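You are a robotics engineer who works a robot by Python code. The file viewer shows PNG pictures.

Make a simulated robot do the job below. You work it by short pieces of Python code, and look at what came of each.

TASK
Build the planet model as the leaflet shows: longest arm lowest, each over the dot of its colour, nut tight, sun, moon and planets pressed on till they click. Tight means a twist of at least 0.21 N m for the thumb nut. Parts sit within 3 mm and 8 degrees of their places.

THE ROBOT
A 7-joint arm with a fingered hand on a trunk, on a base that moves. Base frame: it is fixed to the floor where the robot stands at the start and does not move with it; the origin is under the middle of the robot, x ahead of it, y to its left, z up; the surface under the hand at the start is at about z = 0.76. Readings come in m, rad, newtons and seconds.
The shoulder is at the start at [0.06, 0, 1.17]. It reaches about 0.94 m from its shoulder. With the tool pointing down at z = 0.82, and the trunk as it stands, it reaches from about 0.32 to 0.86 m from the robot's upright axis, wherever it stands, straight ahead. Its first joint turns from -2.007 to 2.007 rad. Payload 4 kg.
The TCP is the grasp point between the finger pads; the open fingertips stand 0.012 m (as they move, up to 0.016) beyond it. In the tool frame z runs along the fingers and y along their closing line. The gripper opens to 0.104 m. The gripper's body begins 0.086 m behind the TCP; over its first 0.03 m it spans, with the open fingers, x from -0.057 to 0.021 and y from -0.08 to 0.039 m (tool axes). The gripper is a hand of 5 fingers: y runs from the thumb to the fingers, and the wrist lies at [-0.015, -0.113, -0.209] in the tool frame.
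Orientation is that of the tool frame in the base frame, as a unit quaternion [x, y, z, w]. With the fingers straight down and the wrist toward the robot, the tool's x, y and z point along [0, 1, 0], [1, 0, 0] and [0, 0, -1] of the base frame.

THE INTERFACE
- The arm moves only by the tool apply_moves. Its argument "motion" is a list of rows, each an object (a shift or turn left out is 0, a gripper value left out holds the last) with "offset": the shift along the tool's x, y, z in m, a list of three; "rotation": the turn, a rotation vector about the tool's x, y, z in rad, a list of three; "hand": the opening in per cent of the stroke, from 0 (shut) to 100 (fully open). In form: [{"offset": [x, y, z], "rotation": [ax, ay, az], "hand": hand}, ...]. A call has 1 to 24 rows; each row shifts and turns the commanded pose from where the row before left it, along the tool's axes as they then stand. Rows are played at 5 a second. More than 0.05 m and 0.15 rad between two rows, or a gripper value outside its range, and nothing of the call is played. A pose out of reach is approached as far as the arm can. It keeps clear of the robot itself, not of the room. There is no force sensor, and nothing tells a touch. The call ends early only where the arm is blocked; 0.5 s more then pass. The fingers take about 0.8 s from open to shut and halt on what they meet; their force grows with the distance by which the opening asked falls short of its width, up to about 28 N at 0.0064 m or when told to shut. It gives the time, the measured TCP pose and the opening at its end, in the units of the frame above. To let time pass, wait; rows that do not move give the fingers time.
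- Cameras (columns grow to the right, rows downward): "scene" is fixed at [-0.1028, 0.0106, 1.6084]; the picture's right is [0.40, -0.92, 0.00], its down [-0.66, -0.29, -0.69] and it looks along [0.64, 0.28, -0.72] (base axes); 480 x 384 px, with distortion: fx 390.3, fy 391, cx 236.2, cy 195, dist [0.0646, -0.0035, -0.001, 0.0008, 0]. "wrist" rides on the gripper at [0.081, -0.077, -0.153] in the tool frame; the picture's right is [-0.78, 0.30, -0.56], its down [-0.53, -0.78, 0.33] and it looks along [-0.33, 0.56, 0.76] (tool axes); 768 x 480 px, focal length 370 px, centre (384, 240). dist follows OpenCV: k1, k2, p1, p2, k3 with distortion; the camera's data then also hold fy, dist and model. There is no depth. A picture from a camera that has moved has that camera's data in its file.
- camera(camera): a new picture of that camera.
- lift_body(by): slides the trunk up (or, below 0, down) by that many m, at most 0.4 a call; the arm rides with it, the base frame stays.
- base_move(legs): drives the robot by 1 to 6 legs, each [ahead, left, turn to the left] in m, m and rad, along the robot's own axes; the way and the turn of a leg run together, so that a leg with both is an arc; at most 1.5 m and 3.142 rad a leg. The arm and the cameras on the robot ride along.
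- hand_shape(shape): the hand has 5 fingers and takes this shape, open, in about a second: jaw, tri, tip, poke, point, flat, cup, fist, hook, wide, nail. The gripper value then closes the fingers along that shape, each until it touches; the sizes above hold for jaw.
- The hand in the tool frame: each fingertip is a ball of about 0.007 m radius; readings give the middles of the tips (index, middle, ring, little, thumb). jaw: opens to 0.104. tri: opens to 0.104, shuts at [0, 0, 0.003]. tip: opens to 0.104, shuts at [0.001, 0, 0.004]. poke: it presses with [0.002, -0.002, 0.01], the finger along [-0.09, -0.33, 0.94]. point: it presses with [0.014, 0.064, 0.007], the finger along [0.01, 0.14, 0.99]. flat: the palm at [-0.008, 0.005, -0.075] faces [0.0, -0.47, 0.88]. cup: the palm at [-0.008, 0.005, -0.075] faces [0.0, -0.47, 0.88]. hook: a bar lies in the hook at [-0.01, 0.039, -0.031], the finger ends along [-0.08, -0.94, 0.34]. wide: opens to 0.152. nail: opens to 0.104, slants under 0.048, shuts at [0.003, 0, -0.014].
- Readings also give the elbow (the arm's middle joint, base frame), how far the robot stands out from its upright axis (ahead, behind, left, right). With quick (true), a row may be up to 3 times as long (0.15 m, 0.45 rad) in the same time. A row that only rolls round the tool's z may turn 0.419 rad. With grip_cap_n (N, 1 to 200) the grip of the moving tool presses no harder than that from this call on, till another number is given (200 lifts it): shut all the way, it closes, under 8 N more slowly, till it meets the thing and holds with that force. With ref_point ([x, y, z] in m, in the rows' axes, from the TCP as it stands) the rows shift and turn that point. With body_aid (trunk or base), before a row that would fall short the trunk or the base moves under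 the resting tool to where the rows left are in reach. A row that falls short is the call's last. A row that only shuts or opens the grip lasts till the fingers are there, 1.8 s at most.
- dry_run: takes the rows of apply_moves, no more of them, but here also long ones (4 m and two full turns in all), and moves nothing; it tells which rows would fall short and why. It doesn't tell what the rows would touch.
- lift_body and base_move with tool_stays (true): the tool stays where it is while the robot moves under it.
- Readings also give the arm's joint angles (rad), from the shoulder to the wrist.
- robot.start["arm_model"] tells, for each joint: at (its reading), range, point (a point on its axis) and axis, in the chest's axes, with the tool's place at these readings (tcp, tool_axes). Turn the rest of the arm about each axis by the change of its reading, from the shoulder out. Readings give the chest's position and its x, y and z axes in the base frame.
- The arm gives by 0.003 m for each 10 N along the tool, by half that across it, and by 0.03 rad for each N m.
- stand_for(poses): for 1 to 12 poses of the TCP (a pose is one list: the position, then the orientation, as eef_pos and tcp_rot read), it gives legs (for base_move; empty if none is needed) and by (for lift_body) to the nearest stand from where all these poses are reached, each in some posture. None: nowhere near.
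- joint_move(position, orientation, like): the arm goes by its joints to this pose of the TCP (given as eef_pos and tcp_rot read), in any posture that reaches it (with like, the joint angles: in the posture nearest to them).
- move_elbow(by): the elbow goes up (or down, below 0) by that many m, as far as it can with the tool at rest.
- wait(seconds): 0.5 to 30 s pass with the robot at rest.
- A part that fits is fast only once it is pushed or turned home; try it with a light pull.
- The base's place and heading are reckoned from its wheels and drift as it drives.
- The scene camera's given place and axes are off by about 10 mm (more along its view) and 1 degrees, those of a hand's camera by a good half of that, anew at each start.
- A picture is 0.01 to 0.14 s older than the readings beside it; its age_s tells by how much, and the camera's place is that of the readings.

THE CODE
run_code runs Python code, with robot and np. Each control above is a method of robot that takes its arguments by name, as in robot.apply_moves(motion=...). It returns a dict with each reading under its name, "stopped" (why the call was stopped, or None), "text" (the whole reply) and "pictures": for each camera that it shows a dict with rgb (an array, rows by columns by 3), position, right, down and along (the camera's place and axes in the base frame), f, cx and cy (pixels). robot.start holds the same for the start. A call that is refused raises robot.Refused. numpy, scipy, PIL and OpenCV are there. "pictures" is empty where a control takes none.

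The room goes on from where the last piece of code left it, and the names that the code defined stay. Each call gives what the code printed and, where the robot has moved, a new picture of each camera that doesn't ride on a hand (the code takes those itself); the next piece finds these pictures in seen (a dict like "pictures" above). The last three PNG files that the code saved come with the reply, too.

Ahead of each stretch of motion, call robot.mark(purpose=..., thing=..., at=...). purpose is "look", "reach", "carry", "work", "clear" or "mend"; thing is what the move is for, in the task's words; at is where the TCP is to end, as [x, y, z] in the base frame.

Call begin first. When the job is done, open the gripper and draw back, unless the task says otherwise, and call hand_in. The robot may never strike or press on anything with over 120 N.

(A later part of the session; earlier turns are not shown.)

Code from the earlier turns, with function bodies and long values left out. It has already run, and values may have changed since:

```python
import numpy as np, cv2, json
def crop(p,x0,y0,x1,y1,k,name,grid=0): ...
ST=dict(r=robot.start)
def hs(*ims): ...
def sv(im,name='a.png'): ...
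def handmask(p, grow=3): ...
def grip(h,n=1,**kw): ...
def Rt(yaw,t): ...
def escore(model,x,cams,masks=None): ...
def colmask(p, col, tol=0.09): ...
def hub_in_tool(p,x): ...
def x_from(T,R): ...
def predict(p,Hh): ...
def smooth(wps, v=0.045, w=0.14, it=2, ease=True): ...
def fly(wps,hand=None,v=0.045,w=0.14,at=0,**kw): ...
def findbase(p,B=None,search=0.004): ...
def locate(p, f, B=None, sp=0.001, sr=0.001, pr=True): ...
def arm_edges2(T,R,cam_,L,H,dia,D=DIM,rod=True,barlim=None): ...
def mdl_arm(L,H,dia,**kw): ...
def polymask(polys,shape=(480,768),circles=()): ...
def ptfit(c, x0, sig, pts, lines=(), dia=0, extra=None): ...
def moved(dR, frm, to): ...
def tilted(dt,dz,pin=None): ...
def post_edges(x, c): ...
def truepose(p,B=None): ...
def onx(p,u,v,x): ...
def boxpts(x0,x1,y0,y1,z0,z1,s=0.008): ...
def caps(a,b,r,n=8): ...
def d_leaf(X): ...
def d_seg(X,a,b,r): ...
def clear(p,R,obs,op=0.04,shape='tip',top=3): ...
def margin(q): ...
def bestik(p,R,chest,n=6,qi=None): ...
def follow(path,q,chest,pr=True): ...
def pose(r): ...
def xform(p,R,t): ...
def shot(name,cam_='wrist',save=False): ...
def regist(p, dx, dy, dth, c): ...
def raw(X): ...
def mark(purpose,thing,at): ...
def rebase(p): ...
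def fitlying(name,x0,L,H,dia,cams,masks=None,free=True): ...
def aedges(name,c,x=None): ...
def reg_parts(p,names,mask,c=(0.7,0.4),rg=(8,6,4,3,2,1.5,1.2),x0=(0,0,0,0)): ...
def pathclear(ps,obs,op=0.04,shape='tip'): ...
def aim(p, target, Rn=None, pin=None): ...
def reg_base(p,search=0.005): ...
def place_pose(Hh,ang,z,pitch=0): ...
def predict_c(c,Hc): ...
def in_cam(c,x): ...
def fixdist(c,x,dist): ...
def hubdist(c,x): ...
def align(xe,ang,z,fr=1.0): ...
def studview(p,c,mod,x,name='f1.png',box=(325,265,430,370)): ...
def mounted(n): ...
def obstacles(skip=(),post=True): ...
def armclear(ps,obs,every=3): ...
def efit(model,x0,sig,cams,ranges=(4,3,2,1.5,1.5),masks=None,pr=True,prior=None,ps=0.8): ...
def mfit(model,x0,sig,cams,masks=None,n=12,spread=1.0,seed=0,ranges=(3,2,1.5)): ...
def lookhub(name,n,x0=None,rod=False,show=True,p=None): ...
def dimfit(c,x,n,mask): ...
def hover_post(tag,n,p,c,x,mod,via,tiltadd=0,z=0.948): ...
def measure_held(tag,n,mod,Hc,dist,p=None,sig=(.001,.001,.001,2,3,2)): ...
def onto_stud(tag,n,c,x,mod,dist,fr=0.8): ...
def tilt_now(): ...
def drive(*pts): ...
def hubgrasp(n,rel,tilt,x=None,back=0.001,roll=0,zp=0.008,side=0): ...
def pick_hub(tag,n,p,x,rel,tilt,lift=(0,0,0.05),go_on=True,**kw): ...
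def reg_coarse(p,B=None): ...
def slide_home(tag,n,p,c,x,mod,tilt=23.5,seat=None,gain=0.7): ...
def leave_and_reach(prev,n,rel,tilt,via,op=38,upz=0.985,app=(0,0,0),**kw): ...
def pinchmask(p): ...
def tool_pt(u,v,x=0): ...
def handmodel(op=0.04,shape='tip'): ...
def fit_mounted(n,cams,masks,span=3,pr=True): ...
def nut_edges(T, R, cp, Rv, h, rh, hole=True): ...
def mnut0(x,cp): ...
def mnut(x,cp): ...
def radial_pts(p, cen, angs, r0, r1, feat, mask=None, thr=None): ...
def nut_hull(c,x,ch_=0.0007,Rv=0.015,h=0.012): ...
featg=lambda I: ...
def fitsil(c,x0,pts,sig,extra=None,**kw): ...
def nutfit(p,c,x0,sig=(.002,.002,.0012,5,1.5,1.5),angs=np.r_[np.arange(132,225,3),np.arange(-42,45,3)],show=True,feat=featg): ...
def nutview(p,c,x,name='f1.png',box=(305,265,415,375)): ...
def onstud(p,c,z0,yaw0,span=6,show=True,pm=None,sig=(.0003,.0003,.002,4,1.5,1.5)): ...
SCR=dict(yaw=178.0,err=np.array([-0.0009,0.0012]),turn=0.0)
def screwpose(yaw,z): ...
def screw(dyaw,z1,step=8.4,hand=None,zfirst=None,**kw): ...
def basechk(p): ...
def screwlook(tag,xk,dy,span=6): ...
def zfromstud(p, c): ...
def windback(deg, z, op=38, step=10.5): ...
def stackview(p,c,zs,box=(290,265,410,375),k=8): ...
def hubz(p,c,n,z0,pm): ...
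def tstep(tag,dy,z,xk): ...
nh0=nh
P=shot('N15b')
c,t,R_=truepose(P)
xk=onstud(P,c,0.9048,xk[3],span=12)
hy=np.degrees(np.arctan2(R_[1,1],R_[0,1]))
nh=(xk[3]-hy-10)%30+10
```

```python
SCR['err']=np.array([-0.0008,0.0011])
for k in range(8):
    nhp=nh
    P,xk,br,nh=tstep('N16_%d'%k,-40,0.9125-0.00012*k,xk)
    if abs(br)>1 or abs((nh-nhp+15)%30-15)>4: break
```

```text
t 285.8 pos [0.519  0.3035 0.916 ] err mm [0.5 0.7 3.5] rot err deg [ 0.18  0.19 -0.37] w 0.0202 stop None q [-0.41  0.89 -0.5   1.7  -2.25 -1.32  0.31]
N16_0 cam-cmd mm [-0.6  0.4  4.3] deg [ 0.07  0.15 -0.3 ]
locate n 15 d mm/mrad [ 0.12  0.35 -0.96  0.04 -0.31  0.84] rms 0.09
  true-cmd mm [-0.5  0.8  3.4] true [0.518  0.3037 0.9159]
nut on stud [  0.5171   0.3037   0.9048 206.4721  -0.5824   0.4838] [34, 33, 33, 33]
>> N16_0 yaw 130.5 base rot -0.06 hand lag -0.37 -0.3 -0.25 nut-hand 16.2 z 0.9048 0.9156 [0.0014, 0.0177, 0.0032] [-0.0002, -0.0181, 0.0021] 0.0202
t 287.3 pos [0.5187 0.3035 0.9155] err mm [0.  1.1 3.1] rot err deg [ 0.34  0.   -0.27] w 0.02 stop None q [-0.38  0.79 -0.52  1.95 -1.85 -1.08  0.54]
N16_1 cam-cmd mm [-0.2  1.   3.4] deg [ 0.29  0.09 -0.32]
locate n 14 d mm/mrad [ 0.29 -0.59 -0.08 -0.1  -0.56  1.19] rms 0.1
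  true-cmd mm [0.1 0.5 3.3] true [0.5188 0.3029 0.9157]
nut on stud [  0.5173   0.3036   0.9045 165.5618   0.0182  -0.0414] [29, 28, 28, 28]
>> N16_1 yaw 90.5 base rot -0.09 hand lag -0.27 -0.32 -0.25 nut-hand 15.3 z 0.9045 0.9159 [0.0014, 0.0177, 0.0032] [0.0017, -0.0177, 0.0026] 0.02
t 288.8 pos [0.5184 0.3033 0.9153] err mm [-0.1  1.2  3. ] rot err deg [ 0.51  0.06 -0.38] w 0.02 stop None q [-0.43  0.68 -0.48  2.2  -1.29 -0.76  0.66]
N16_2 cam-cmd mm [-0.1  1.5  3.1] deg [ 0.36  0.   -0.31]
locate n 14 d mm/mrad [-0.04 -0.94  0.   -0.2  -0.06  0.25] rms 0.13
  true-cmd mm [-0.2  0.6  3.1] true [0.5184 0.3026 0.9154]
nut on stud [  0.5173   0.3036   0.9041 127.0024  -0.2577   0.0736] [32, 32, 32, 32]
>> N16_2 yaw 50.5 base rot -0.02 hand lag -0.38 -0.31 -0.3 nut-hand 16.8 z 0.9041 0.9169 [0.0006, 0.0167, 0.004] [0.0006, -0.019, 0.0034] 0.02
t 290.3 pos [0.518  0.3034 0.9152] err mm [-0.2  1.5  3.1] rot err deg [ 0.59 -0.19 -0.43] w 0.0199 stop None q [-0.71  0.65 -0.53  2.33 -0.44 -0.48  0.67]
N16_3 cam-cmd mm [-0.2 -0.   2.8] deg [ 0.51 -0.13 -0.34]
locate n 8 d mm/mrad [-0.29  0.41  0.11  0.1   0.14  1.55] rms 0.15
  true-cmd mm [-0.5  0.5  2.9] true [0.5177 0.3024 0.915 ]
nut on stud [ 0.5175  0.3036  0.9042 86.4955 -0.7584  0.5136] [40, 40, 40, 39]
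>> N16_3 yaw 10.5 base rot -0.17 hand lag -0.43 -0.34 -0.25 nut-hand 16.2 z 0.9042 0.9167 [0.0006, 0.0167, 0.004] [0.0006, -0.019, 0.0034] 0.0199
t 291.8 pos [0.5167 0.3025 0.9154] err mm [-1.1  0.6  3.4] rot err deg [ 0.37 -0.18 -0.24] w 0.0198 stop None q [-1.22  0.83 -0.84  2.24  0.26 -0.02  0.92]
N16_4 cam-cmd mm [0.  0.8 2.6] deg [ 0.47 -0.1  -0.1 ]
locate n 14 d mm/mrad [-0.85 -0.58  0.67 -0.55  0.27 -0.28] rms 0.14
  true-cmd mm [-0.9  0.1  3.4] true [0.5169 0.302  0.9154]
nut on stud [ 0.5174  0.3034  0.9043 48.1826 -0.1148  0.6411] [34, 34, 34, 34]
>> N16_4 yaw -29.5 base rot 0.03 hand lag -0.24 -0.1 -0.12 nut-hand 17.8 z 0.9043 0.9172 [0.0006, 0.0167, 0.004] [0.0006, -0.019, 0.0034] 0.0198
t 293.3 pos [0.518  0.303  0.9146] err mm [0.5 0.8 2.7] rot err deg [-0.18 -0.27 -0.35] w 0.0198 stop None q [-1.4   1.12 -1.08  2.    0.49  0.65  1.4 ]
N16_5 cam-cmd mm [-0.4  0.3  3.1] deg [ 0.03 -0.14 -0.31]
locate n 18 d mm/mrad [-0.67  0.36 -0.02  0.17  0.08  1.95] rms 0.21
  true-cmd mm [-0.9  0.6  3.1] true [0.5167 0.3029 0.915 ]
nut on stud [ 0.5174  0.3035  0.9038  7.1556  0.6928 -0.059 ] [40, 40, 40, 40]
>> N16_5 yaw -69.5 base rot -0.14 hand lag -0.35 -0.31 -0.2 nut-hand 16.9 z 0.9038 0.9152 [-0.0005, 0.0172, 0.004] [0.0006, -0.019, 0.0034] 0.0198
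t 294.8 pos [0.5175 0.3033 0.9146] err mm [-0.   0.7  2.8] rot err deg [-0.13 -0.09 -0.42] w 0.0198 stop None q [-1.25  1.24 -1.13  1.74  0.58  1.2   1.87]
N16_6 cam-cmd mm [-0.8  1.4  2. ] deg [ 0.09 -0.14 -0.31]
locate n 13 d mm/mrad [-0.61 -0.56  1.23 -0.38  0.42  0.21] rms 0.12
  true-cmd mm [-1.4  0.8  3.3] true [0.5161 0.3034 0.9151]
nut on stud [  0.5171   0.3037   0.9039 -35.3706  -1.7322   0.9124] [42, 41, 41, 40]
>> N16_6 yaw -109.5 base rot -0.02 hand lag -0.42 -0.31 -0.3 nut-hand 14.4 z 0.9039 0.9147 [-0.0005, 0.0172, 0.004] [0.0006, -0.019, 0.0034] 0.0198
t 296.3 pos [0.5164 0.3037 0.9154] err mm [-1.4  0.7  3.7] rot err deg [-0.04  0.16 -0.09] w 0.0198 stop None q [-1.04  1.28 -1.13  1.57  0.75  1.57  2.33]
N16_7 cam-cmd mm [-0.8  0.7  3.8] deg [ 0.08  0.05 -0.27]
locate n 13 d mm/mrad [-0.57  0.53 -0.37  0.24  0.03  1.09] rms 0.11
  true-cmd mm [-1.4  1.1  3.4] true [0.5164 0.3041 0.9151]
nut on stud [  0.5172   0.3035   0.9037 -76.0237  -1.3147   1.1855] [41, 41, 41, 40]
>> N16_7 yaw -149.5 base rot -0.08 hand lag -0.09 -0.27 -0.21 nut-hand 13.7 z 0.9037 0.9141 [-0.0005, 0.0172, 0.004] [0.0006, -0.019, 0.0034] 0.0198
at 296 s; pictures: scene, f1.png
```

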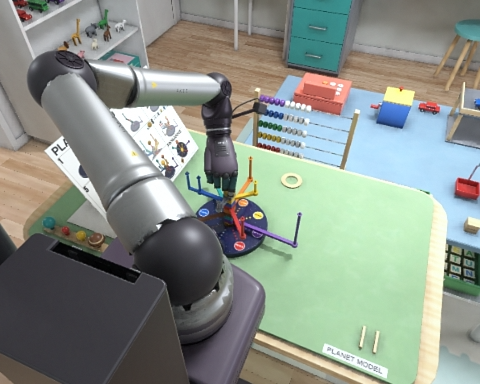

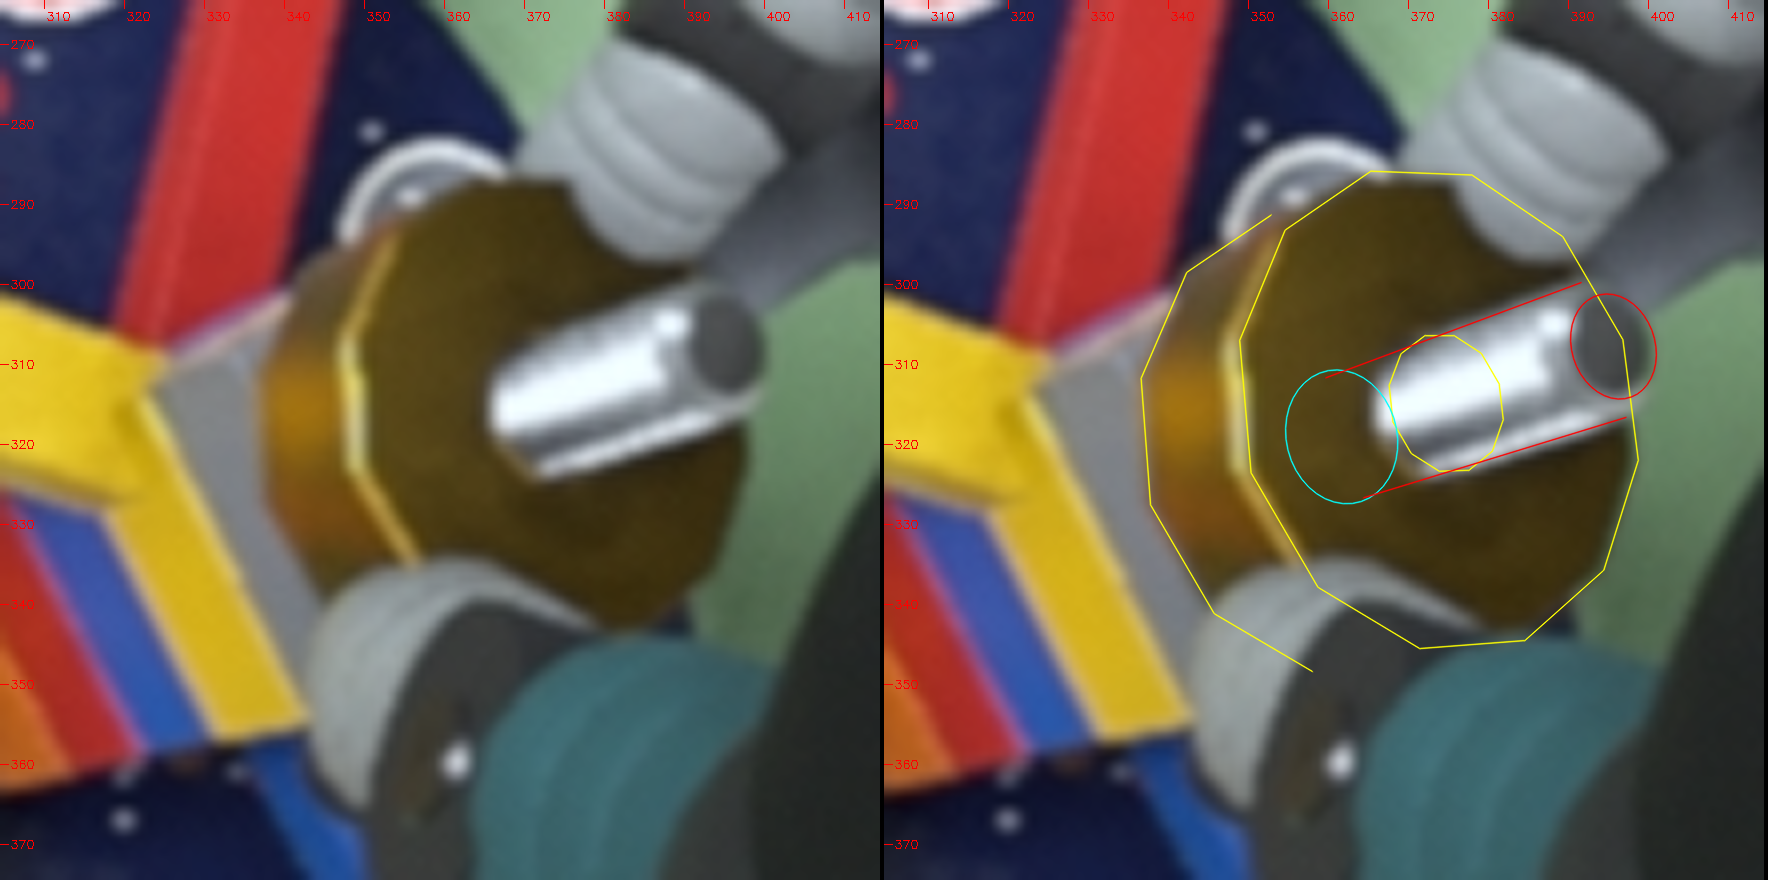

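```python
SCR['err']=np.array([-0.0011,0.0011])
P,xk,br,nh=tstep('N16_8',-38,0.9118,xk)
c,t,R_=truepose(P)
sv(hs(stackview(P,c,[0.801,0.814,0.827,0.840,0.853,0.866,0.879,0.892],box=(270,265,390,385),k=7),crop(P,270,265,390,385,7,None,10)),'f2.png')
```

```text
t 297.9 pos [0.5168 0.3037 0.9151] err mm [-1.7  0.7  3.3] rot err deg [ 0.09  0.08 -0.36] w 0.0196 stop None q [-0.88  1.28 -1.11  1.55  1.    1.74  2.78]
N16_8 cam-cmd mm [-1.8 -0.2  1.8] deg [ 0.03 -0.08 -0.3 ]
locate n 16 d mm/mrad [ 0.23  1.1   1.29  0.82 -0.28  1.7 ] rms 0.09
  true-cmd mm [-1.7  1.   3.1] true [0.5168 0.304  0.9149]
nut on stud [   0.5173    0.3037    0.904  -112.4814   -1.2283    0.8791] [39, 39, 39, 39]
>> N16_8 yaw -187.5 base rot -0.13 hand lag -0.36 -0.3 -0.21 nut-hand 15.2 z 0.904 0.9145 [-0.0005, 0.0172, 0.004] [-0.001, -0.0186, 0.0026] 0.0196
locate n 16 d mm/mrad [ 0.23  1.1   1.29  0.82 -0.28  1.7 ] rms 0.09
  true-cmd mm [-1.7  1.   3.1] true [0.5168 0.304  0.9149]
at 298 s; pictures: scene, f1.png, f2.png
```

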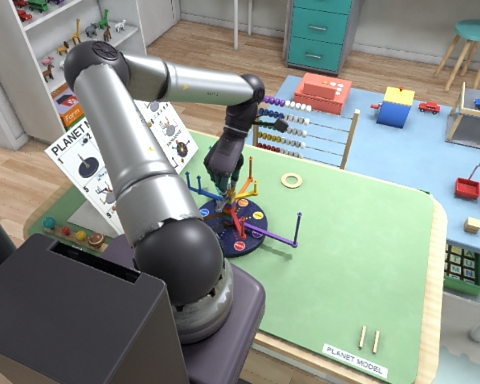

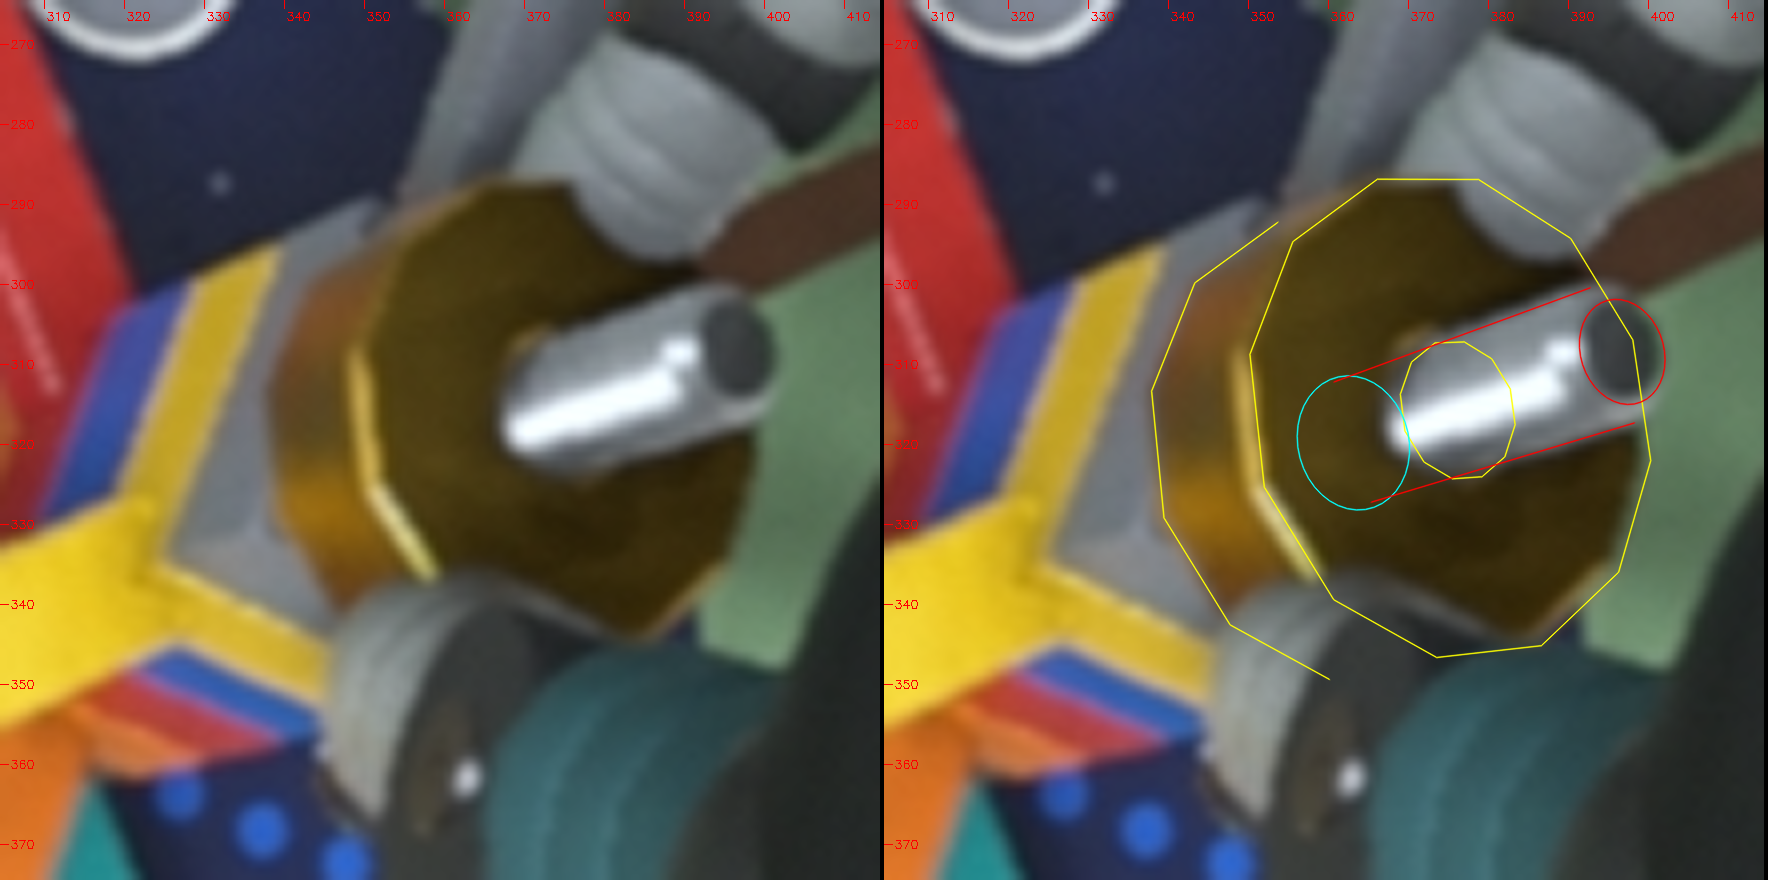

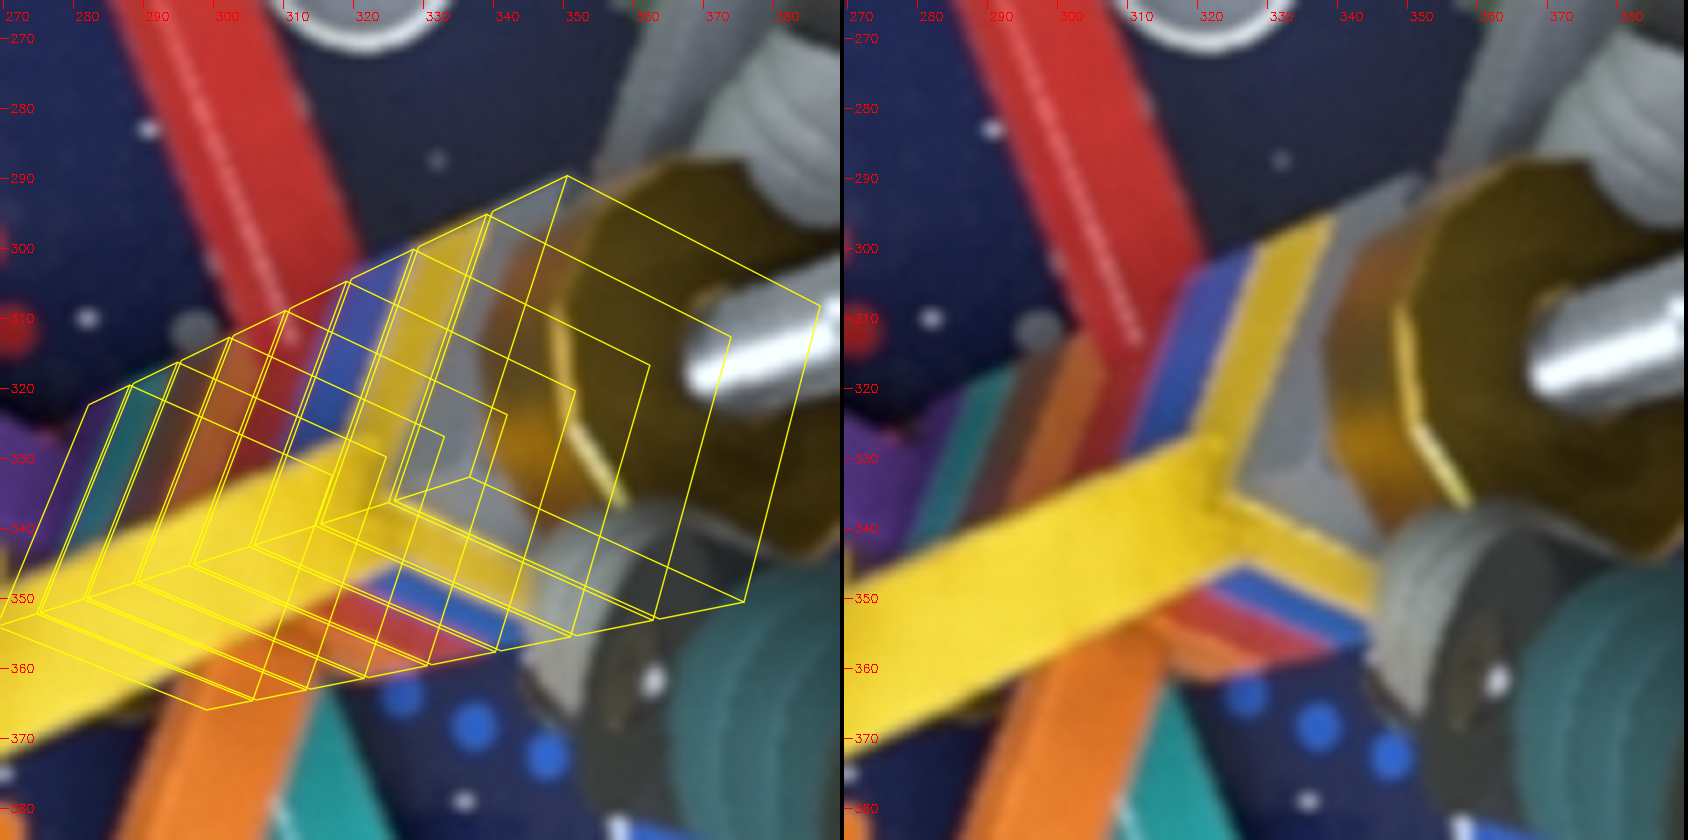

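```python
SCR['err']=np.array([-0.0010,0.0012])
windback(360,0.9145)
P=shot('N17');c,t,R_=truepose(P)
xk=onstud(P,c,0.9036,xk[3]+360,span=6,pm=handmask(P,0),show=False);hy=np.degrees(np.arctan2(R_[1,1],R_[0,1]))
print('nut in tool',(R_.T@(xk[:3]-t)*1e3).round(1),'nut-hand',round((xk[3]-hy)%30,1),zfromstud(P,c),basechk(P))
assert np.abs((R_.T@(xk[:3]-t))[:2]).max()<0.002
grip(0);P=shot('N17b');c,t,R_=truepose(P);xk=onstud(P,c,0.9036,xk[3],span=12);hy=np.degrees(np.arctan2(R_[1,1],R_[0,1]));nh=(xk[3]-hy-10)%30+10;print(nh,ST['r']['fingertips'])
SCR['err']=np.array([-0.0008,0.0011])
for k in range(8):
    nhp=nh
    P,xk,br,nh=tstep('N18_%d'%k,-40,0.9118-0.00012*k,xk)
    if abs(br)>1 or abs((nh-nhp+15)%30-15)>4: break
```

```text
t 299.4 pos [0.5179 0.3039 0.9141] err mm [-0.6  0.9  2.3] rot err deg [ 0.16 -0.01 -0.36] w 0.0402 stop None q [-0.88  1.28 -1.11  1.55  1.    1.74  2.78]
t 308.0 pos [0.5185 0.3036 0.9178] err mm [0.1 0.7 3.3] rot err deg [ 0.32 -0.02  0.04] w 0.0402 stop None q [-0.5   0.93 -0.44  1.56 -2.64 -1.41 -0.03]
N17 cam-cmd mm [-1.8  0.8  2.4] deg [ 0.38 -0.13  0.14]
locate n 14 d mm/mrad [ 0.46 -0.41  0.31 -0.33  0.04 -2.21] rms 0.09
  true-cmd mm [-1.1  0.5  2.6] true [0.5172 0.3034 0.9171]
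nut on stud [  0.5173   0.3037   0.9035 247.5173  -0.9812   2.3344] [58, 58, 57, 49]
nut in tool [-0.2  0.  13.6] nut-hand 15.0 (np.float64(0.9144999999999995), array([0.9169, 0.9176, 0.9146, 0.9145, 0.9143, 0.9142, 0.914 ])) [-0.0006  0.0004  0.1543 -0.0003]
t 309.6 pos [0.5164 0.3057 0.9165] err mm [-2.   2.8  2. ] rot err deg [ 0.01  0.16 -0.04] w 0.0203 stop None q [-0.5   0.94 -0.44  1.55 -2.64 -1.42 -0.02]
N17b cam-cmd mm [-2.9  2.2  2.4] deg [0.14 0.04 0.13]
locate n 16 d mm/mrad [ 1.83 -0.45  0.51  0.08 -0.71 -0.9 ] rms 0.11
  true-cmd mm [-0.9  1.9  2.8] true [0.5175 0.3048 0.9173]
nut on stud [  0.5173   0.3038   0.9037 246.9166  -1.9941   1.0867] [39, 39, 39, 39]
14.336172168902266 [[0.0023, 0.0171, 0.0044], [-0.0089, -0.0038, -0.0553], [-0.0248, -0.0072, -0.0617], [-0.0361, -0.0076, -0.0683], [0.0006, -0.0191, 0.003]]
t 311.2 pos [0.5174 0.304  0.9167] err mm [-1.1  1.2  4.9] rot err deg [0.   0.   0.06] w 0.0203 stop None q [-0.41  0.89 -0.48  1.69 -2.28 -1.32  0.3 ]
N18_0 cam-cmd mm [-2.  -0.2  5. ] deg [-0.15  0.04  0.15]
locate n 14 d mm/mrad [ 1.4   1.55 -0.51  0.35 -0.49  0.09] rms 0.08
  true-cmd mm [-0.6  1.4  4.5] true [0.518  0.3042 0.9163]
nut on stud [  0.5173   0.3037   0.9038 202.2972  -0.6339   0.3387] [29, 28, 28, 28]
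>> N18_0 yaw 132.5 base rot -0.01 hand lag 0.06 0.15 0.16 nut-hand 39.6 z 0.9038 0.9163 [-0.0004, 0.0168, 0.0044] [0.0023, -0.0187, 0.0018] 0.0203
at 311 s; pictures: scene, f1.png
```

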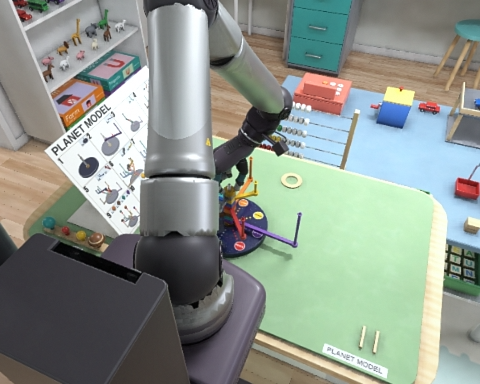

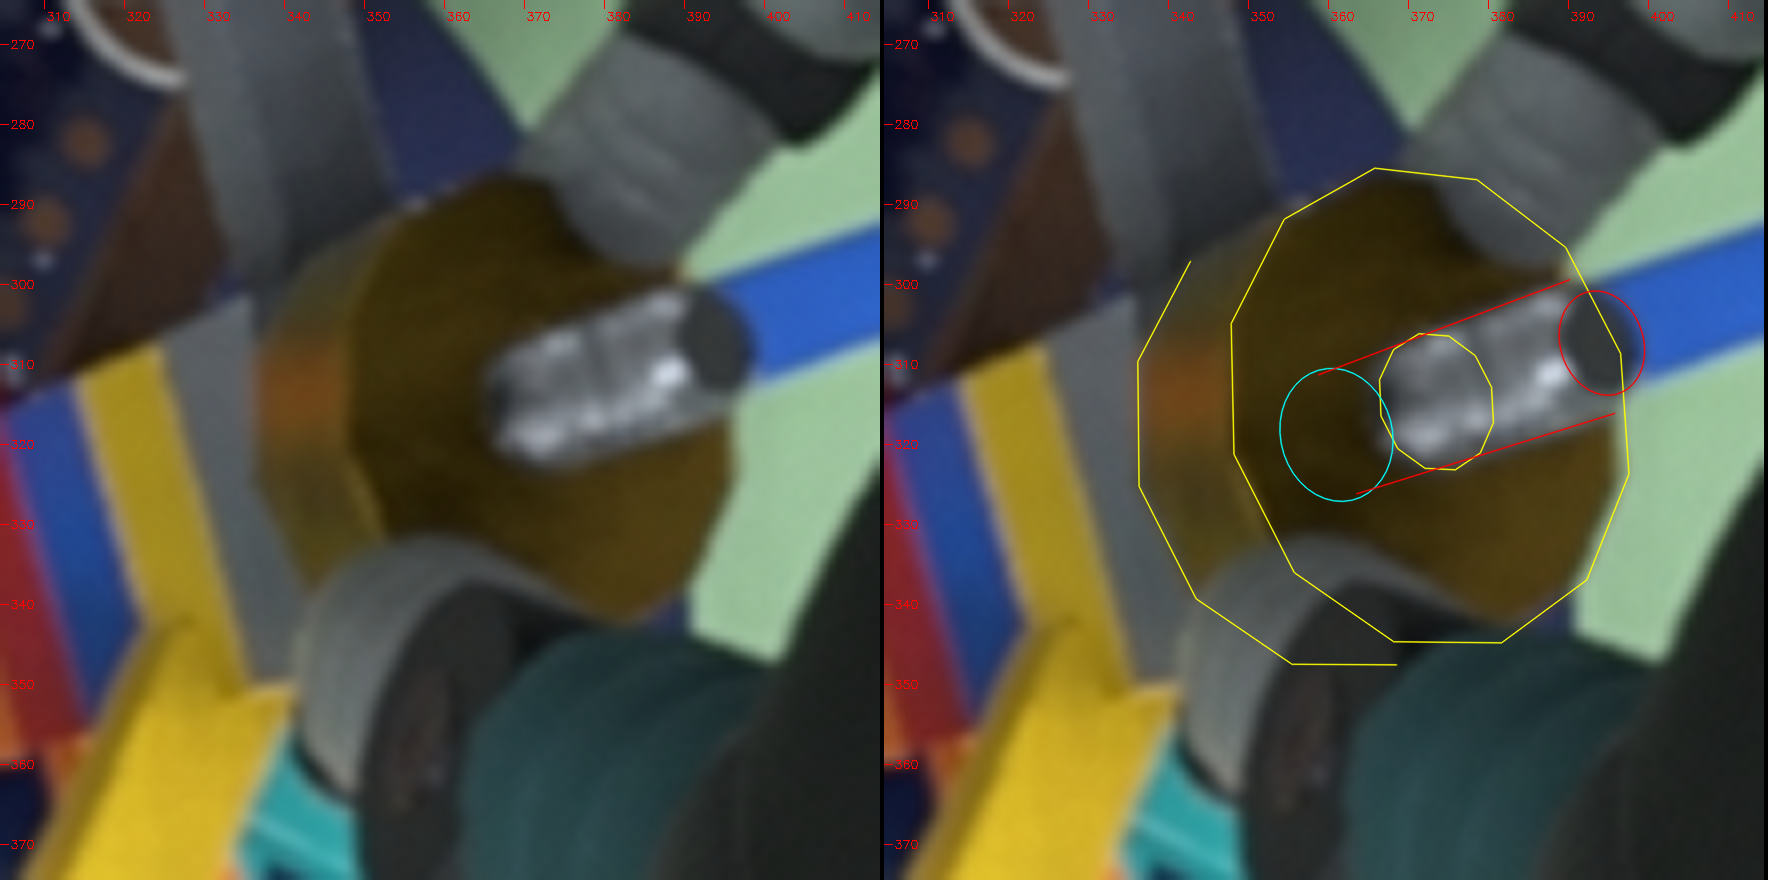

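```python
SCR['err']=np.array([-0.0006,0.0012])
for k in range(1,8):
    nhp=nh
    P,xk,br,nh=tstep('N18_%d'%k,-37,0.9112-0.00012*k,xk)
    if abs(br)>1 or abs((nh-nhp+15)%30-15)>4: break
```

```text
t 312.8 pos [0.5173 0.3035 0.9155] err mm [-1.2  1.1  4.4] rot err deg [-0.01  0.23 -0.11] w 0.0204 stop None q [-0.37  0.8  -0.5   1.92 -1.92 -1.1   0.52]
N18_1 cam-cmd mm [-2.1  1.   5.4] deg [-0.04  0.18 -0.16]
locate n 16 d mm/mrad [ 1.02 -0.02 -0.65  0.14 -0.43  0.37] rms 0.17
  true-cmd mm [-1.   1.   4.8] true [0.5175 0.3035 0.9159]
nut on stud [  0.5173   0.3036   0.9033 169.7222  -0.0891  -0.1319] [27, 27, 27, 27]
>> N18_1 yaw 95.5 base rot -0.03 hand lag -0.11 -0.16 -0.13 nut-hand 14.4 z 0.9033 0.9149 [0.0015, 0.017, 0.0042] [-0.0006, -0.0182, 0.0013] 0.0204
at 313 s; pictures: scene, f1.png
```

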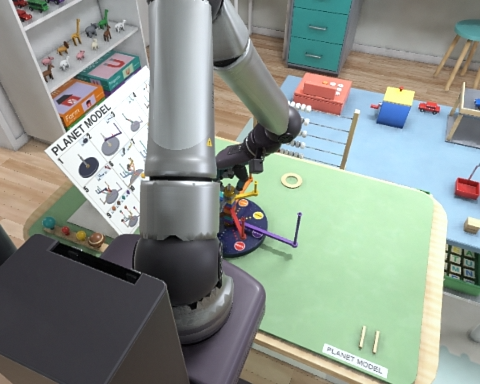

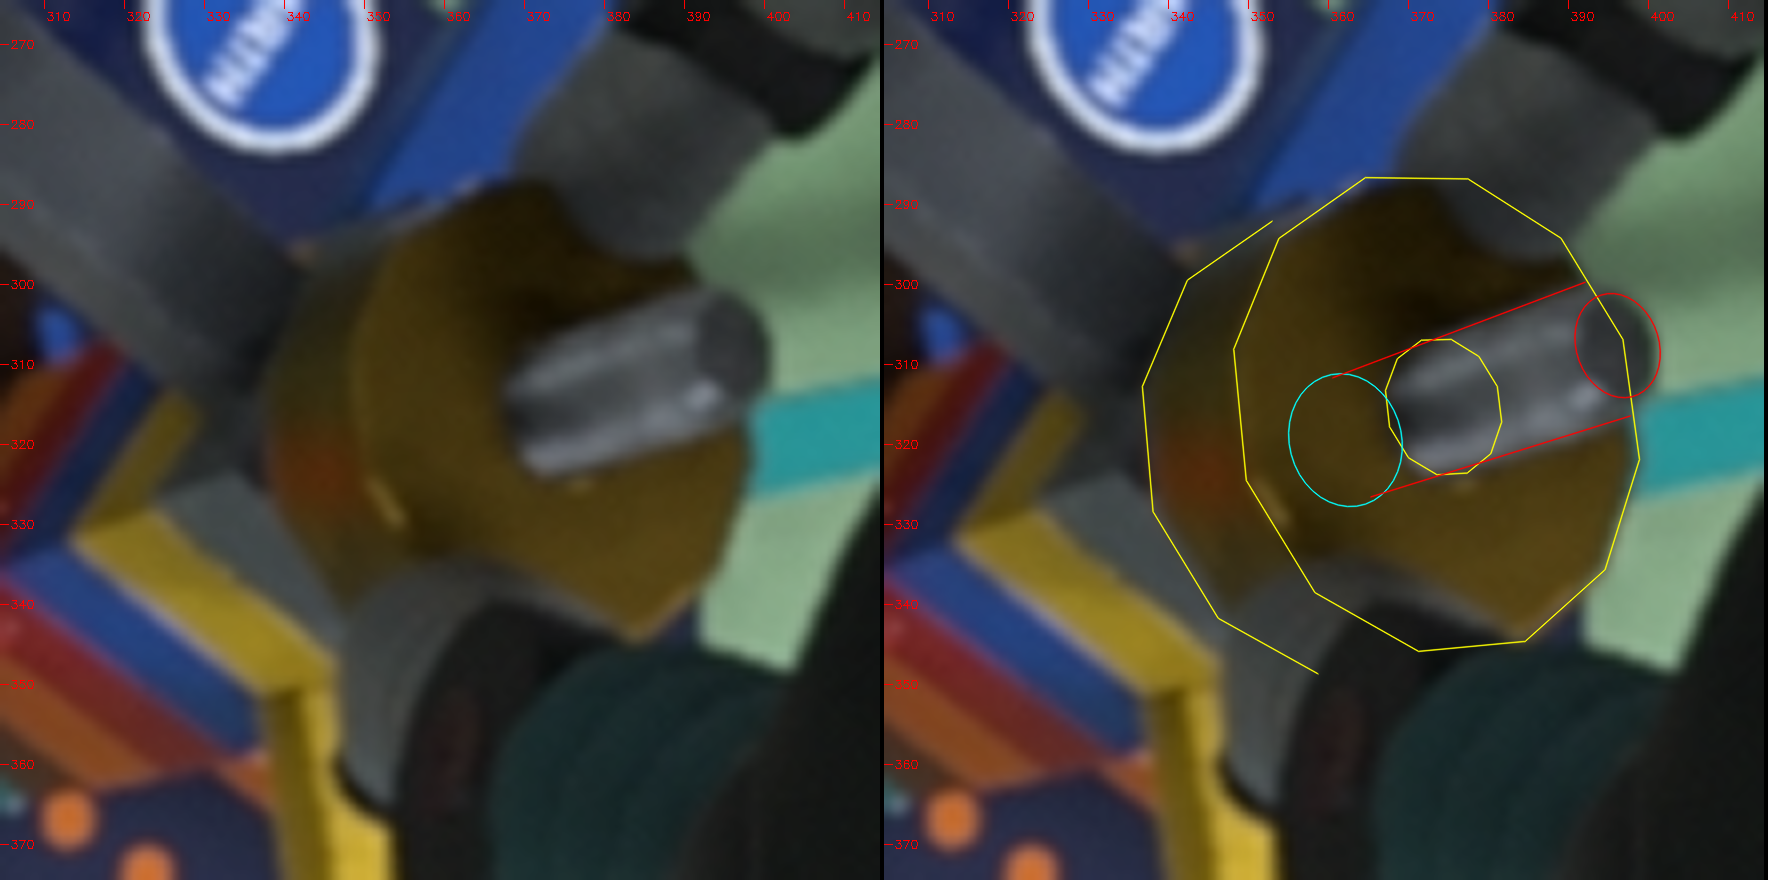

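```python
SCR['err']=np.array([-0.0007,0.0010])
for k in range(2,9):
    P,xk,br,nh=tstep('N18_%d'%k,-39,0.9112-0.00012*k,xk)
    if abs(br)>1 or abs((nh-15+15)%30-15)>5.5: break
```

```text
t 314.2 pos [0.5178 0.3038 0.9153] err mm [-0.7  1.6  4.3] rot err deg [0.21 0.3  0.37] w 0.0207 stop None q [-0.4   0.69 -0.48  2.16 -1.42 -0.8   0.66]
N18_2 cam-cmd mm [-2.5  1.5  5.4] deg [0.14 0.3  0.3 ]
locate n 15 d mm/mrad [ 0.78  0.07 -0.58 -0.38 -0.09  1.87] rms 0.2
  true-cmd mm [-1.8  1.8  4.8] true [0.5167 0.304  0.9158]
nut on stud [  0.5173   0.3034   0.9031 136.035    0.054   -0.2978] [35, 35, 35, 34]
>> N18_2 yaw 56.5 base rot -0.14 hand lag 0.37 0.3 0.41 nut-hand 19.1 z 0.9031 0.9153 [0.0015, 0.017, 0.0042] [-0.0025, -0.0184, 0.0021] 0.0207
t 315.8 pos [0.5181 0.3038 0.915 ] err mm [-0.1  1.8  4.2] rot err deg [ 0.09 -0.07  0.32] w 0.0207 stop None q [-0.63  0.64 -0.49  2.33 -0.59 -0.52  0.64]
N18_3 cam-cmd mm [-1.2  2.7  5. ] deg [ 0.11 -0.13  0.48]
locate n 8 d mm/mrad [-0.   -0.22 -0.12 -0.2  -0.01  1.48] rms 0.13
  true-cmd mm [-1.1  2.5  4.9] true [0.5171 0.3045 0.9157]
nut on stud [  0.5173   0.3033   0.9029 100.1385  -1.2119   0.2344] [40, 40, 40, 40]
>> N18_3 yaw 17.5 base rot -0.14 hand lag 0.32 0.48 0.57 nut-hand 22.1 z 0.9029 0.9118 [0.0015, 0.017, 0.0042] [-0.0025, -0.0184, 0.0021] 0.0207
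at 316 s; pictures: scene, f1.png
```

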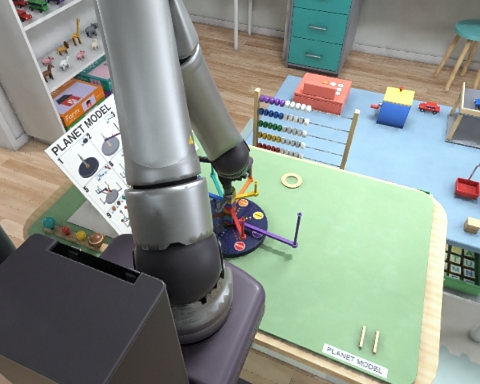

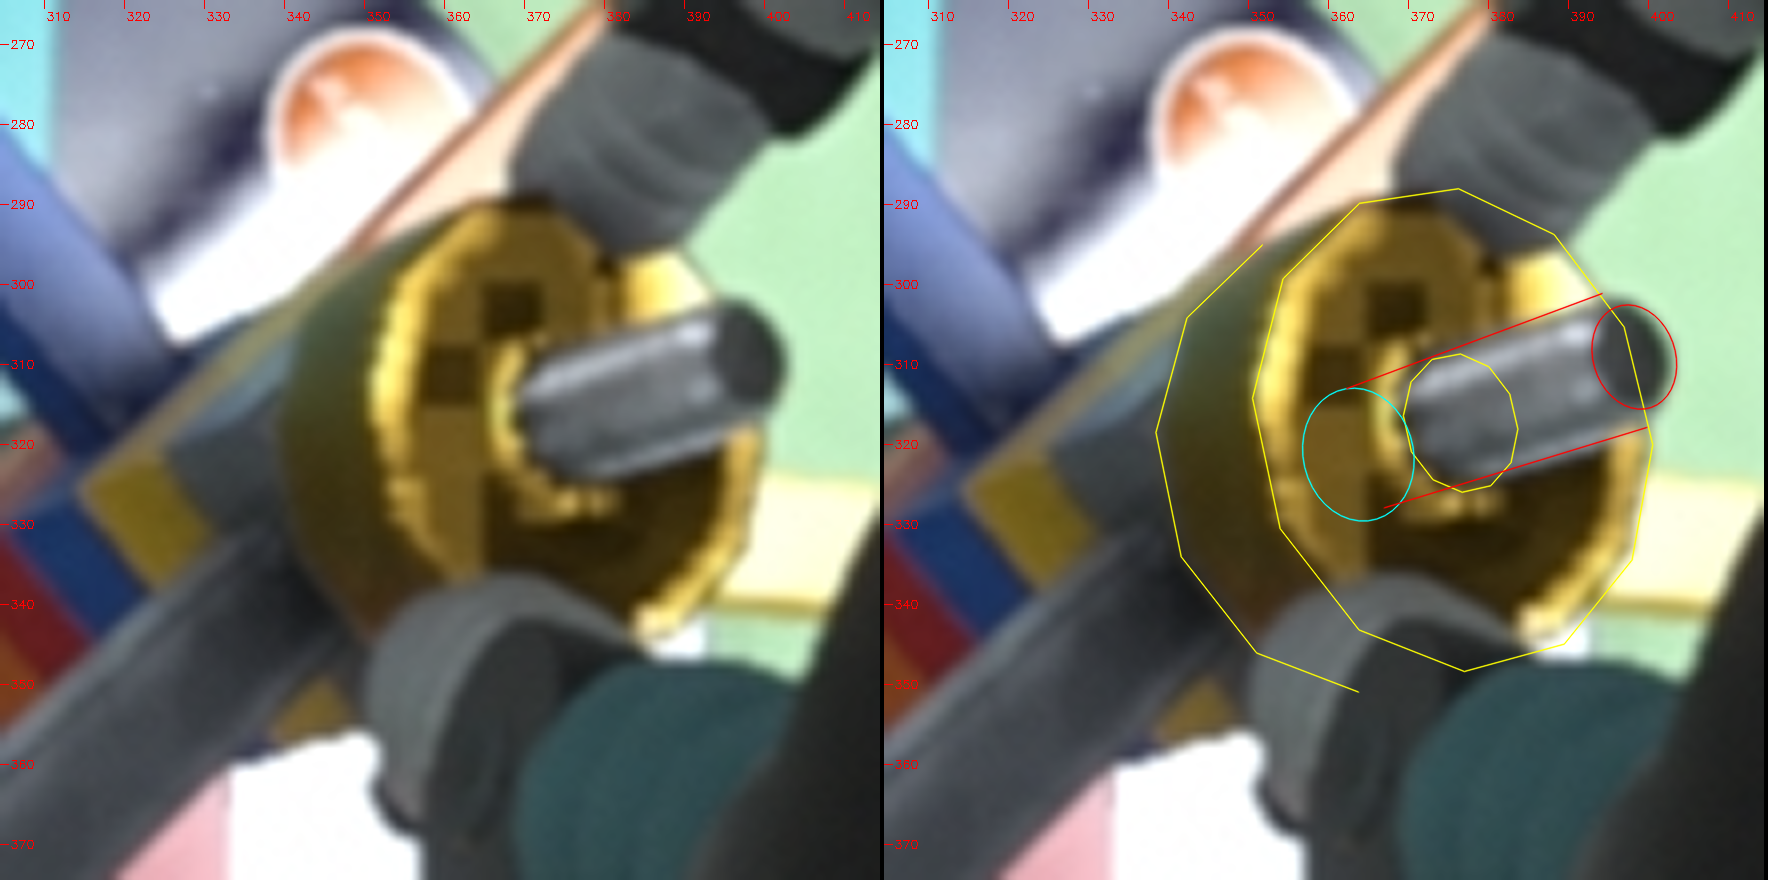

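```python
for k in range(3):
    P,xk,br,nh=tstep('N19_%d'%k,-12,0.9107,xk)
    if abs(br)>1: break
```

```text
t 316.8 pos [0.518  0.3044 0.9155] err mm [-0.   2.5  4.8] rot err deg [0.24 0.09 0.5 ] w 0.0209 stop None q [-0.76  0.65 -0.54  2.33 -0.34 -0.43  0.67]
N19_0 cam-cmd mm [-0.3  1.7  4.1] deg [0.21 0.13 0.5 ]
locate n 10 d mm/mrad [-0.35  0.33  0.56 -0.17  0.2   2.5 ] rms 0.15
  true-cmd mm [-0.5  2.2  4.7] true [0.5175 0.3042 0.9154]
nut on stud [ 0.5173  0.3035  0.9029 89.6318 -0.5859 -0.0053] [39, 39, 39, 39]
>> N19_0 yaw 5.5 base rot -0.19 hand lag 0.5 0.5 0.65 nut-hand 23.5 z 0.9029 0.911 [0.0015, 0.017, 0.0042] [-0.002, -0.0186, 0.0022] 0.0209
t 317.8 pos [0.5181 0.3046 0.9156] err mm [0.2 2.7 4.9] rot err deg [ 0.23 -0.26  0.66] w 0.0207 stop None q [-0.94  0.7  -0.65  2.32 -0.11 -0.33  0.75]
N19_1 cam-cmd mm [0.  1.6 5.3] deg [ 0.04 -0.2   0.88]
locate n 10 d mm/mrad [-0.1   0.96 -0.38  0.14  0.11 -0.7 ] rms 0.13
  true-cmd mm [-0.2  2.5  4.9] true [0.5178 0.3045 0.9156]
nut on stud [ 0.5175  0.3035  0.9031 79.4398 -0.34    0.2123] [38, 38, 38, 37]
>> N19_1 yaw -6.5 base rot 0.07 hand lag 0.66 0.88 0.84 nut-hand 25.1 z 0.9031 0.9113 [0.0015, 0.017, 0.0042] [-0.0029, -0.0188, 0.002] 0.0207
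t 318.7 pos [0.5183 0.3045 0.9156] err mm [0.5 2.5 4.9] rot err deg [ 0.27 -0.37  0.77] w 0.0206 stop None q [-1.09  0.75 -0.74  2.29  0.1  -0.19  0.82]
N19_2 cam-cmd mm [-0.   2.4  4.1] deg [ 0.33 -0.15  0.76]
locate n 11 d mm/mrad [-0.04 -0.09  0.73 -0.51  0.17  1.52] rms 0.14
  true-cmd mm [0.1 2.3 4.9] true [0.5179 0.3043 0.9156]
nut on stud [ 0.5174  0.3034  0.9029 67.0683 -0.6051  0.5842] [36, 36, 36, 36]
>> N19_2 yaw -18.5 base rot -0.12 hand lag 0.77 0.76 0.84 nut-hand 24.7 z 0.9029 0.9157 [0.0015, 0.017, 0.0042] [-0.0029, -0.0188, 0.002] 0.0206
at 319 s; pictures: scene, f1.png
```

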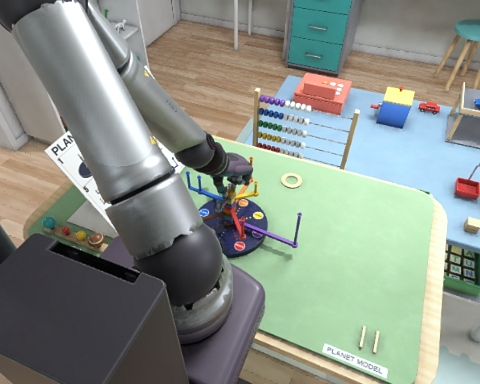

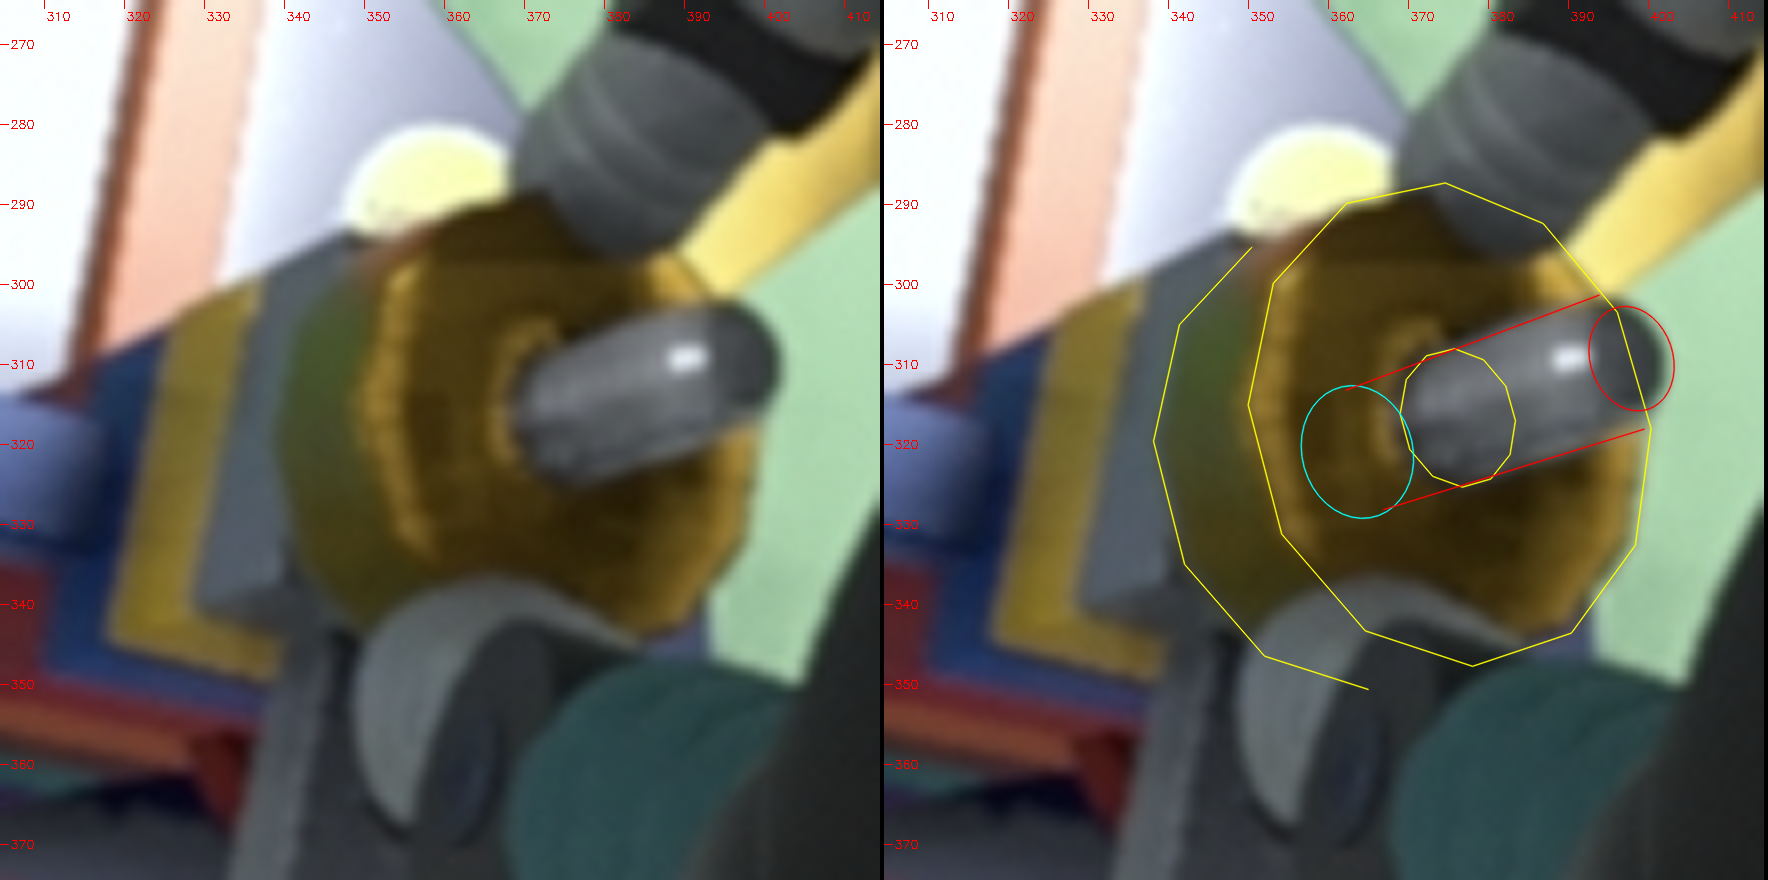

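```python
for k in range(3,7):
    nhp=nh
    P,xk,br,nh=tstep('N19_%d'%k,-12,0.9107,xk)
    if abs(br)>0.8 or abs((nh-nhp+15)%30-15)>4.5: break
```

```text
t 319.8 pos [0.5189 0.3037 0.9151] err mm [1.2 1.7 4.4] rot err deg [ 0.47 -0.13  0.91] w 0.0205 stop None q [-1.22  0.83 -0.84  2.24  0.26 -0.01  0.92]
N19_3 cam-cmd mm [1.5 2.4 4.5] deg [ 0.45 -0.09  0.95]
locate n 13 d mm/mrad [-1.16 -0.14  0.46 -0.34  0.41  0.42] rms 0.14
  true-cmd mm [0.3 2.2 5. ] true [0.518  0.3042 0.9157]
nut on stud [ 0.5173  0.3034  0.9028 56.8755 -0.3753  0.1243] [33, 33, 33, 32]
>> N19_3 yaw -30.5 base rot -0.03 hand lag 0.91 0.95 0.98 nut-hand 26.4 z 0.9028 0.9162 [0.0015, 0.017, 0.0042] [-0.0029, -0.0188, 0.002] 0.0205
t 320.7 pos [0.5192 0.3041 0.915 ] err mm [1.6 2.  4.3] rot err deg [ 0.39 -0.33  0.91] w 0.0206 stop None q [-1.33  0.92 -0.94  2.18  0.37  0.18  1.05]
N19_4 cam-cmd mm [1.8 1.9 4.8] deg [ 0.36 -0.34  0.98]
locate n 14 d mm/mrad [-1.62  0.82 -0.29  0.23  0.82  6.89] rms 0.11
  true-cmd mm [0.8 2.8 4.5] true [0.5184 0.3049 0.9152]
nut on stud [ 0.5172  0.3034  0.9026 49.2756  0.0149 -0.1266] [35, 34, 34, 34]
>> N19_4 yaw -42.5 base rot -0.47 hand lag 0.91 0.98 1.38 nut-hand 30.4 z 0.9026 0.9163 [0.0015, 0.017, 0.0042] [-0.0051, -0.0191, 0.0027] 0.0206
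t 321.6 pos [0.5178 0.3034 0.9156] err mm [0.3 1.2 4.9] rot err deg [ 0.14 -0.07  0.03] w 0.0128 stop None q [-1.39  1.02 -1.01  2.1   0.44  0.4   1.21]
N19_5 cam-cmd mm [0.1 1.2 3.2] deg [ 0.13 -0.02 -0.06]
locate n 2 d mm/mrad [ 4.86 -0.78 -0.44 -0.16 -0.51  0.44] rms 0.33
  true-cmd mm [5.1 0.3 2.8] true [0.5226 0.3025 0.9135]
nut on stud [ 0.5173  0.3034  0.9036 42.6359 -0.2633  0.4948] [9, 9, 9, 8]
>> N19_5 yaw -54.5 base rot -3.93 hand lag 0.03 -0.06 -0.03 nut-hand 37.2 z 0.9036 0.9213 [0.0037, -0.0076, -0.0051] [0.0156, 0.011, -0.0087] 0.0128
at 322 s; pictures: scene, f1.png
```

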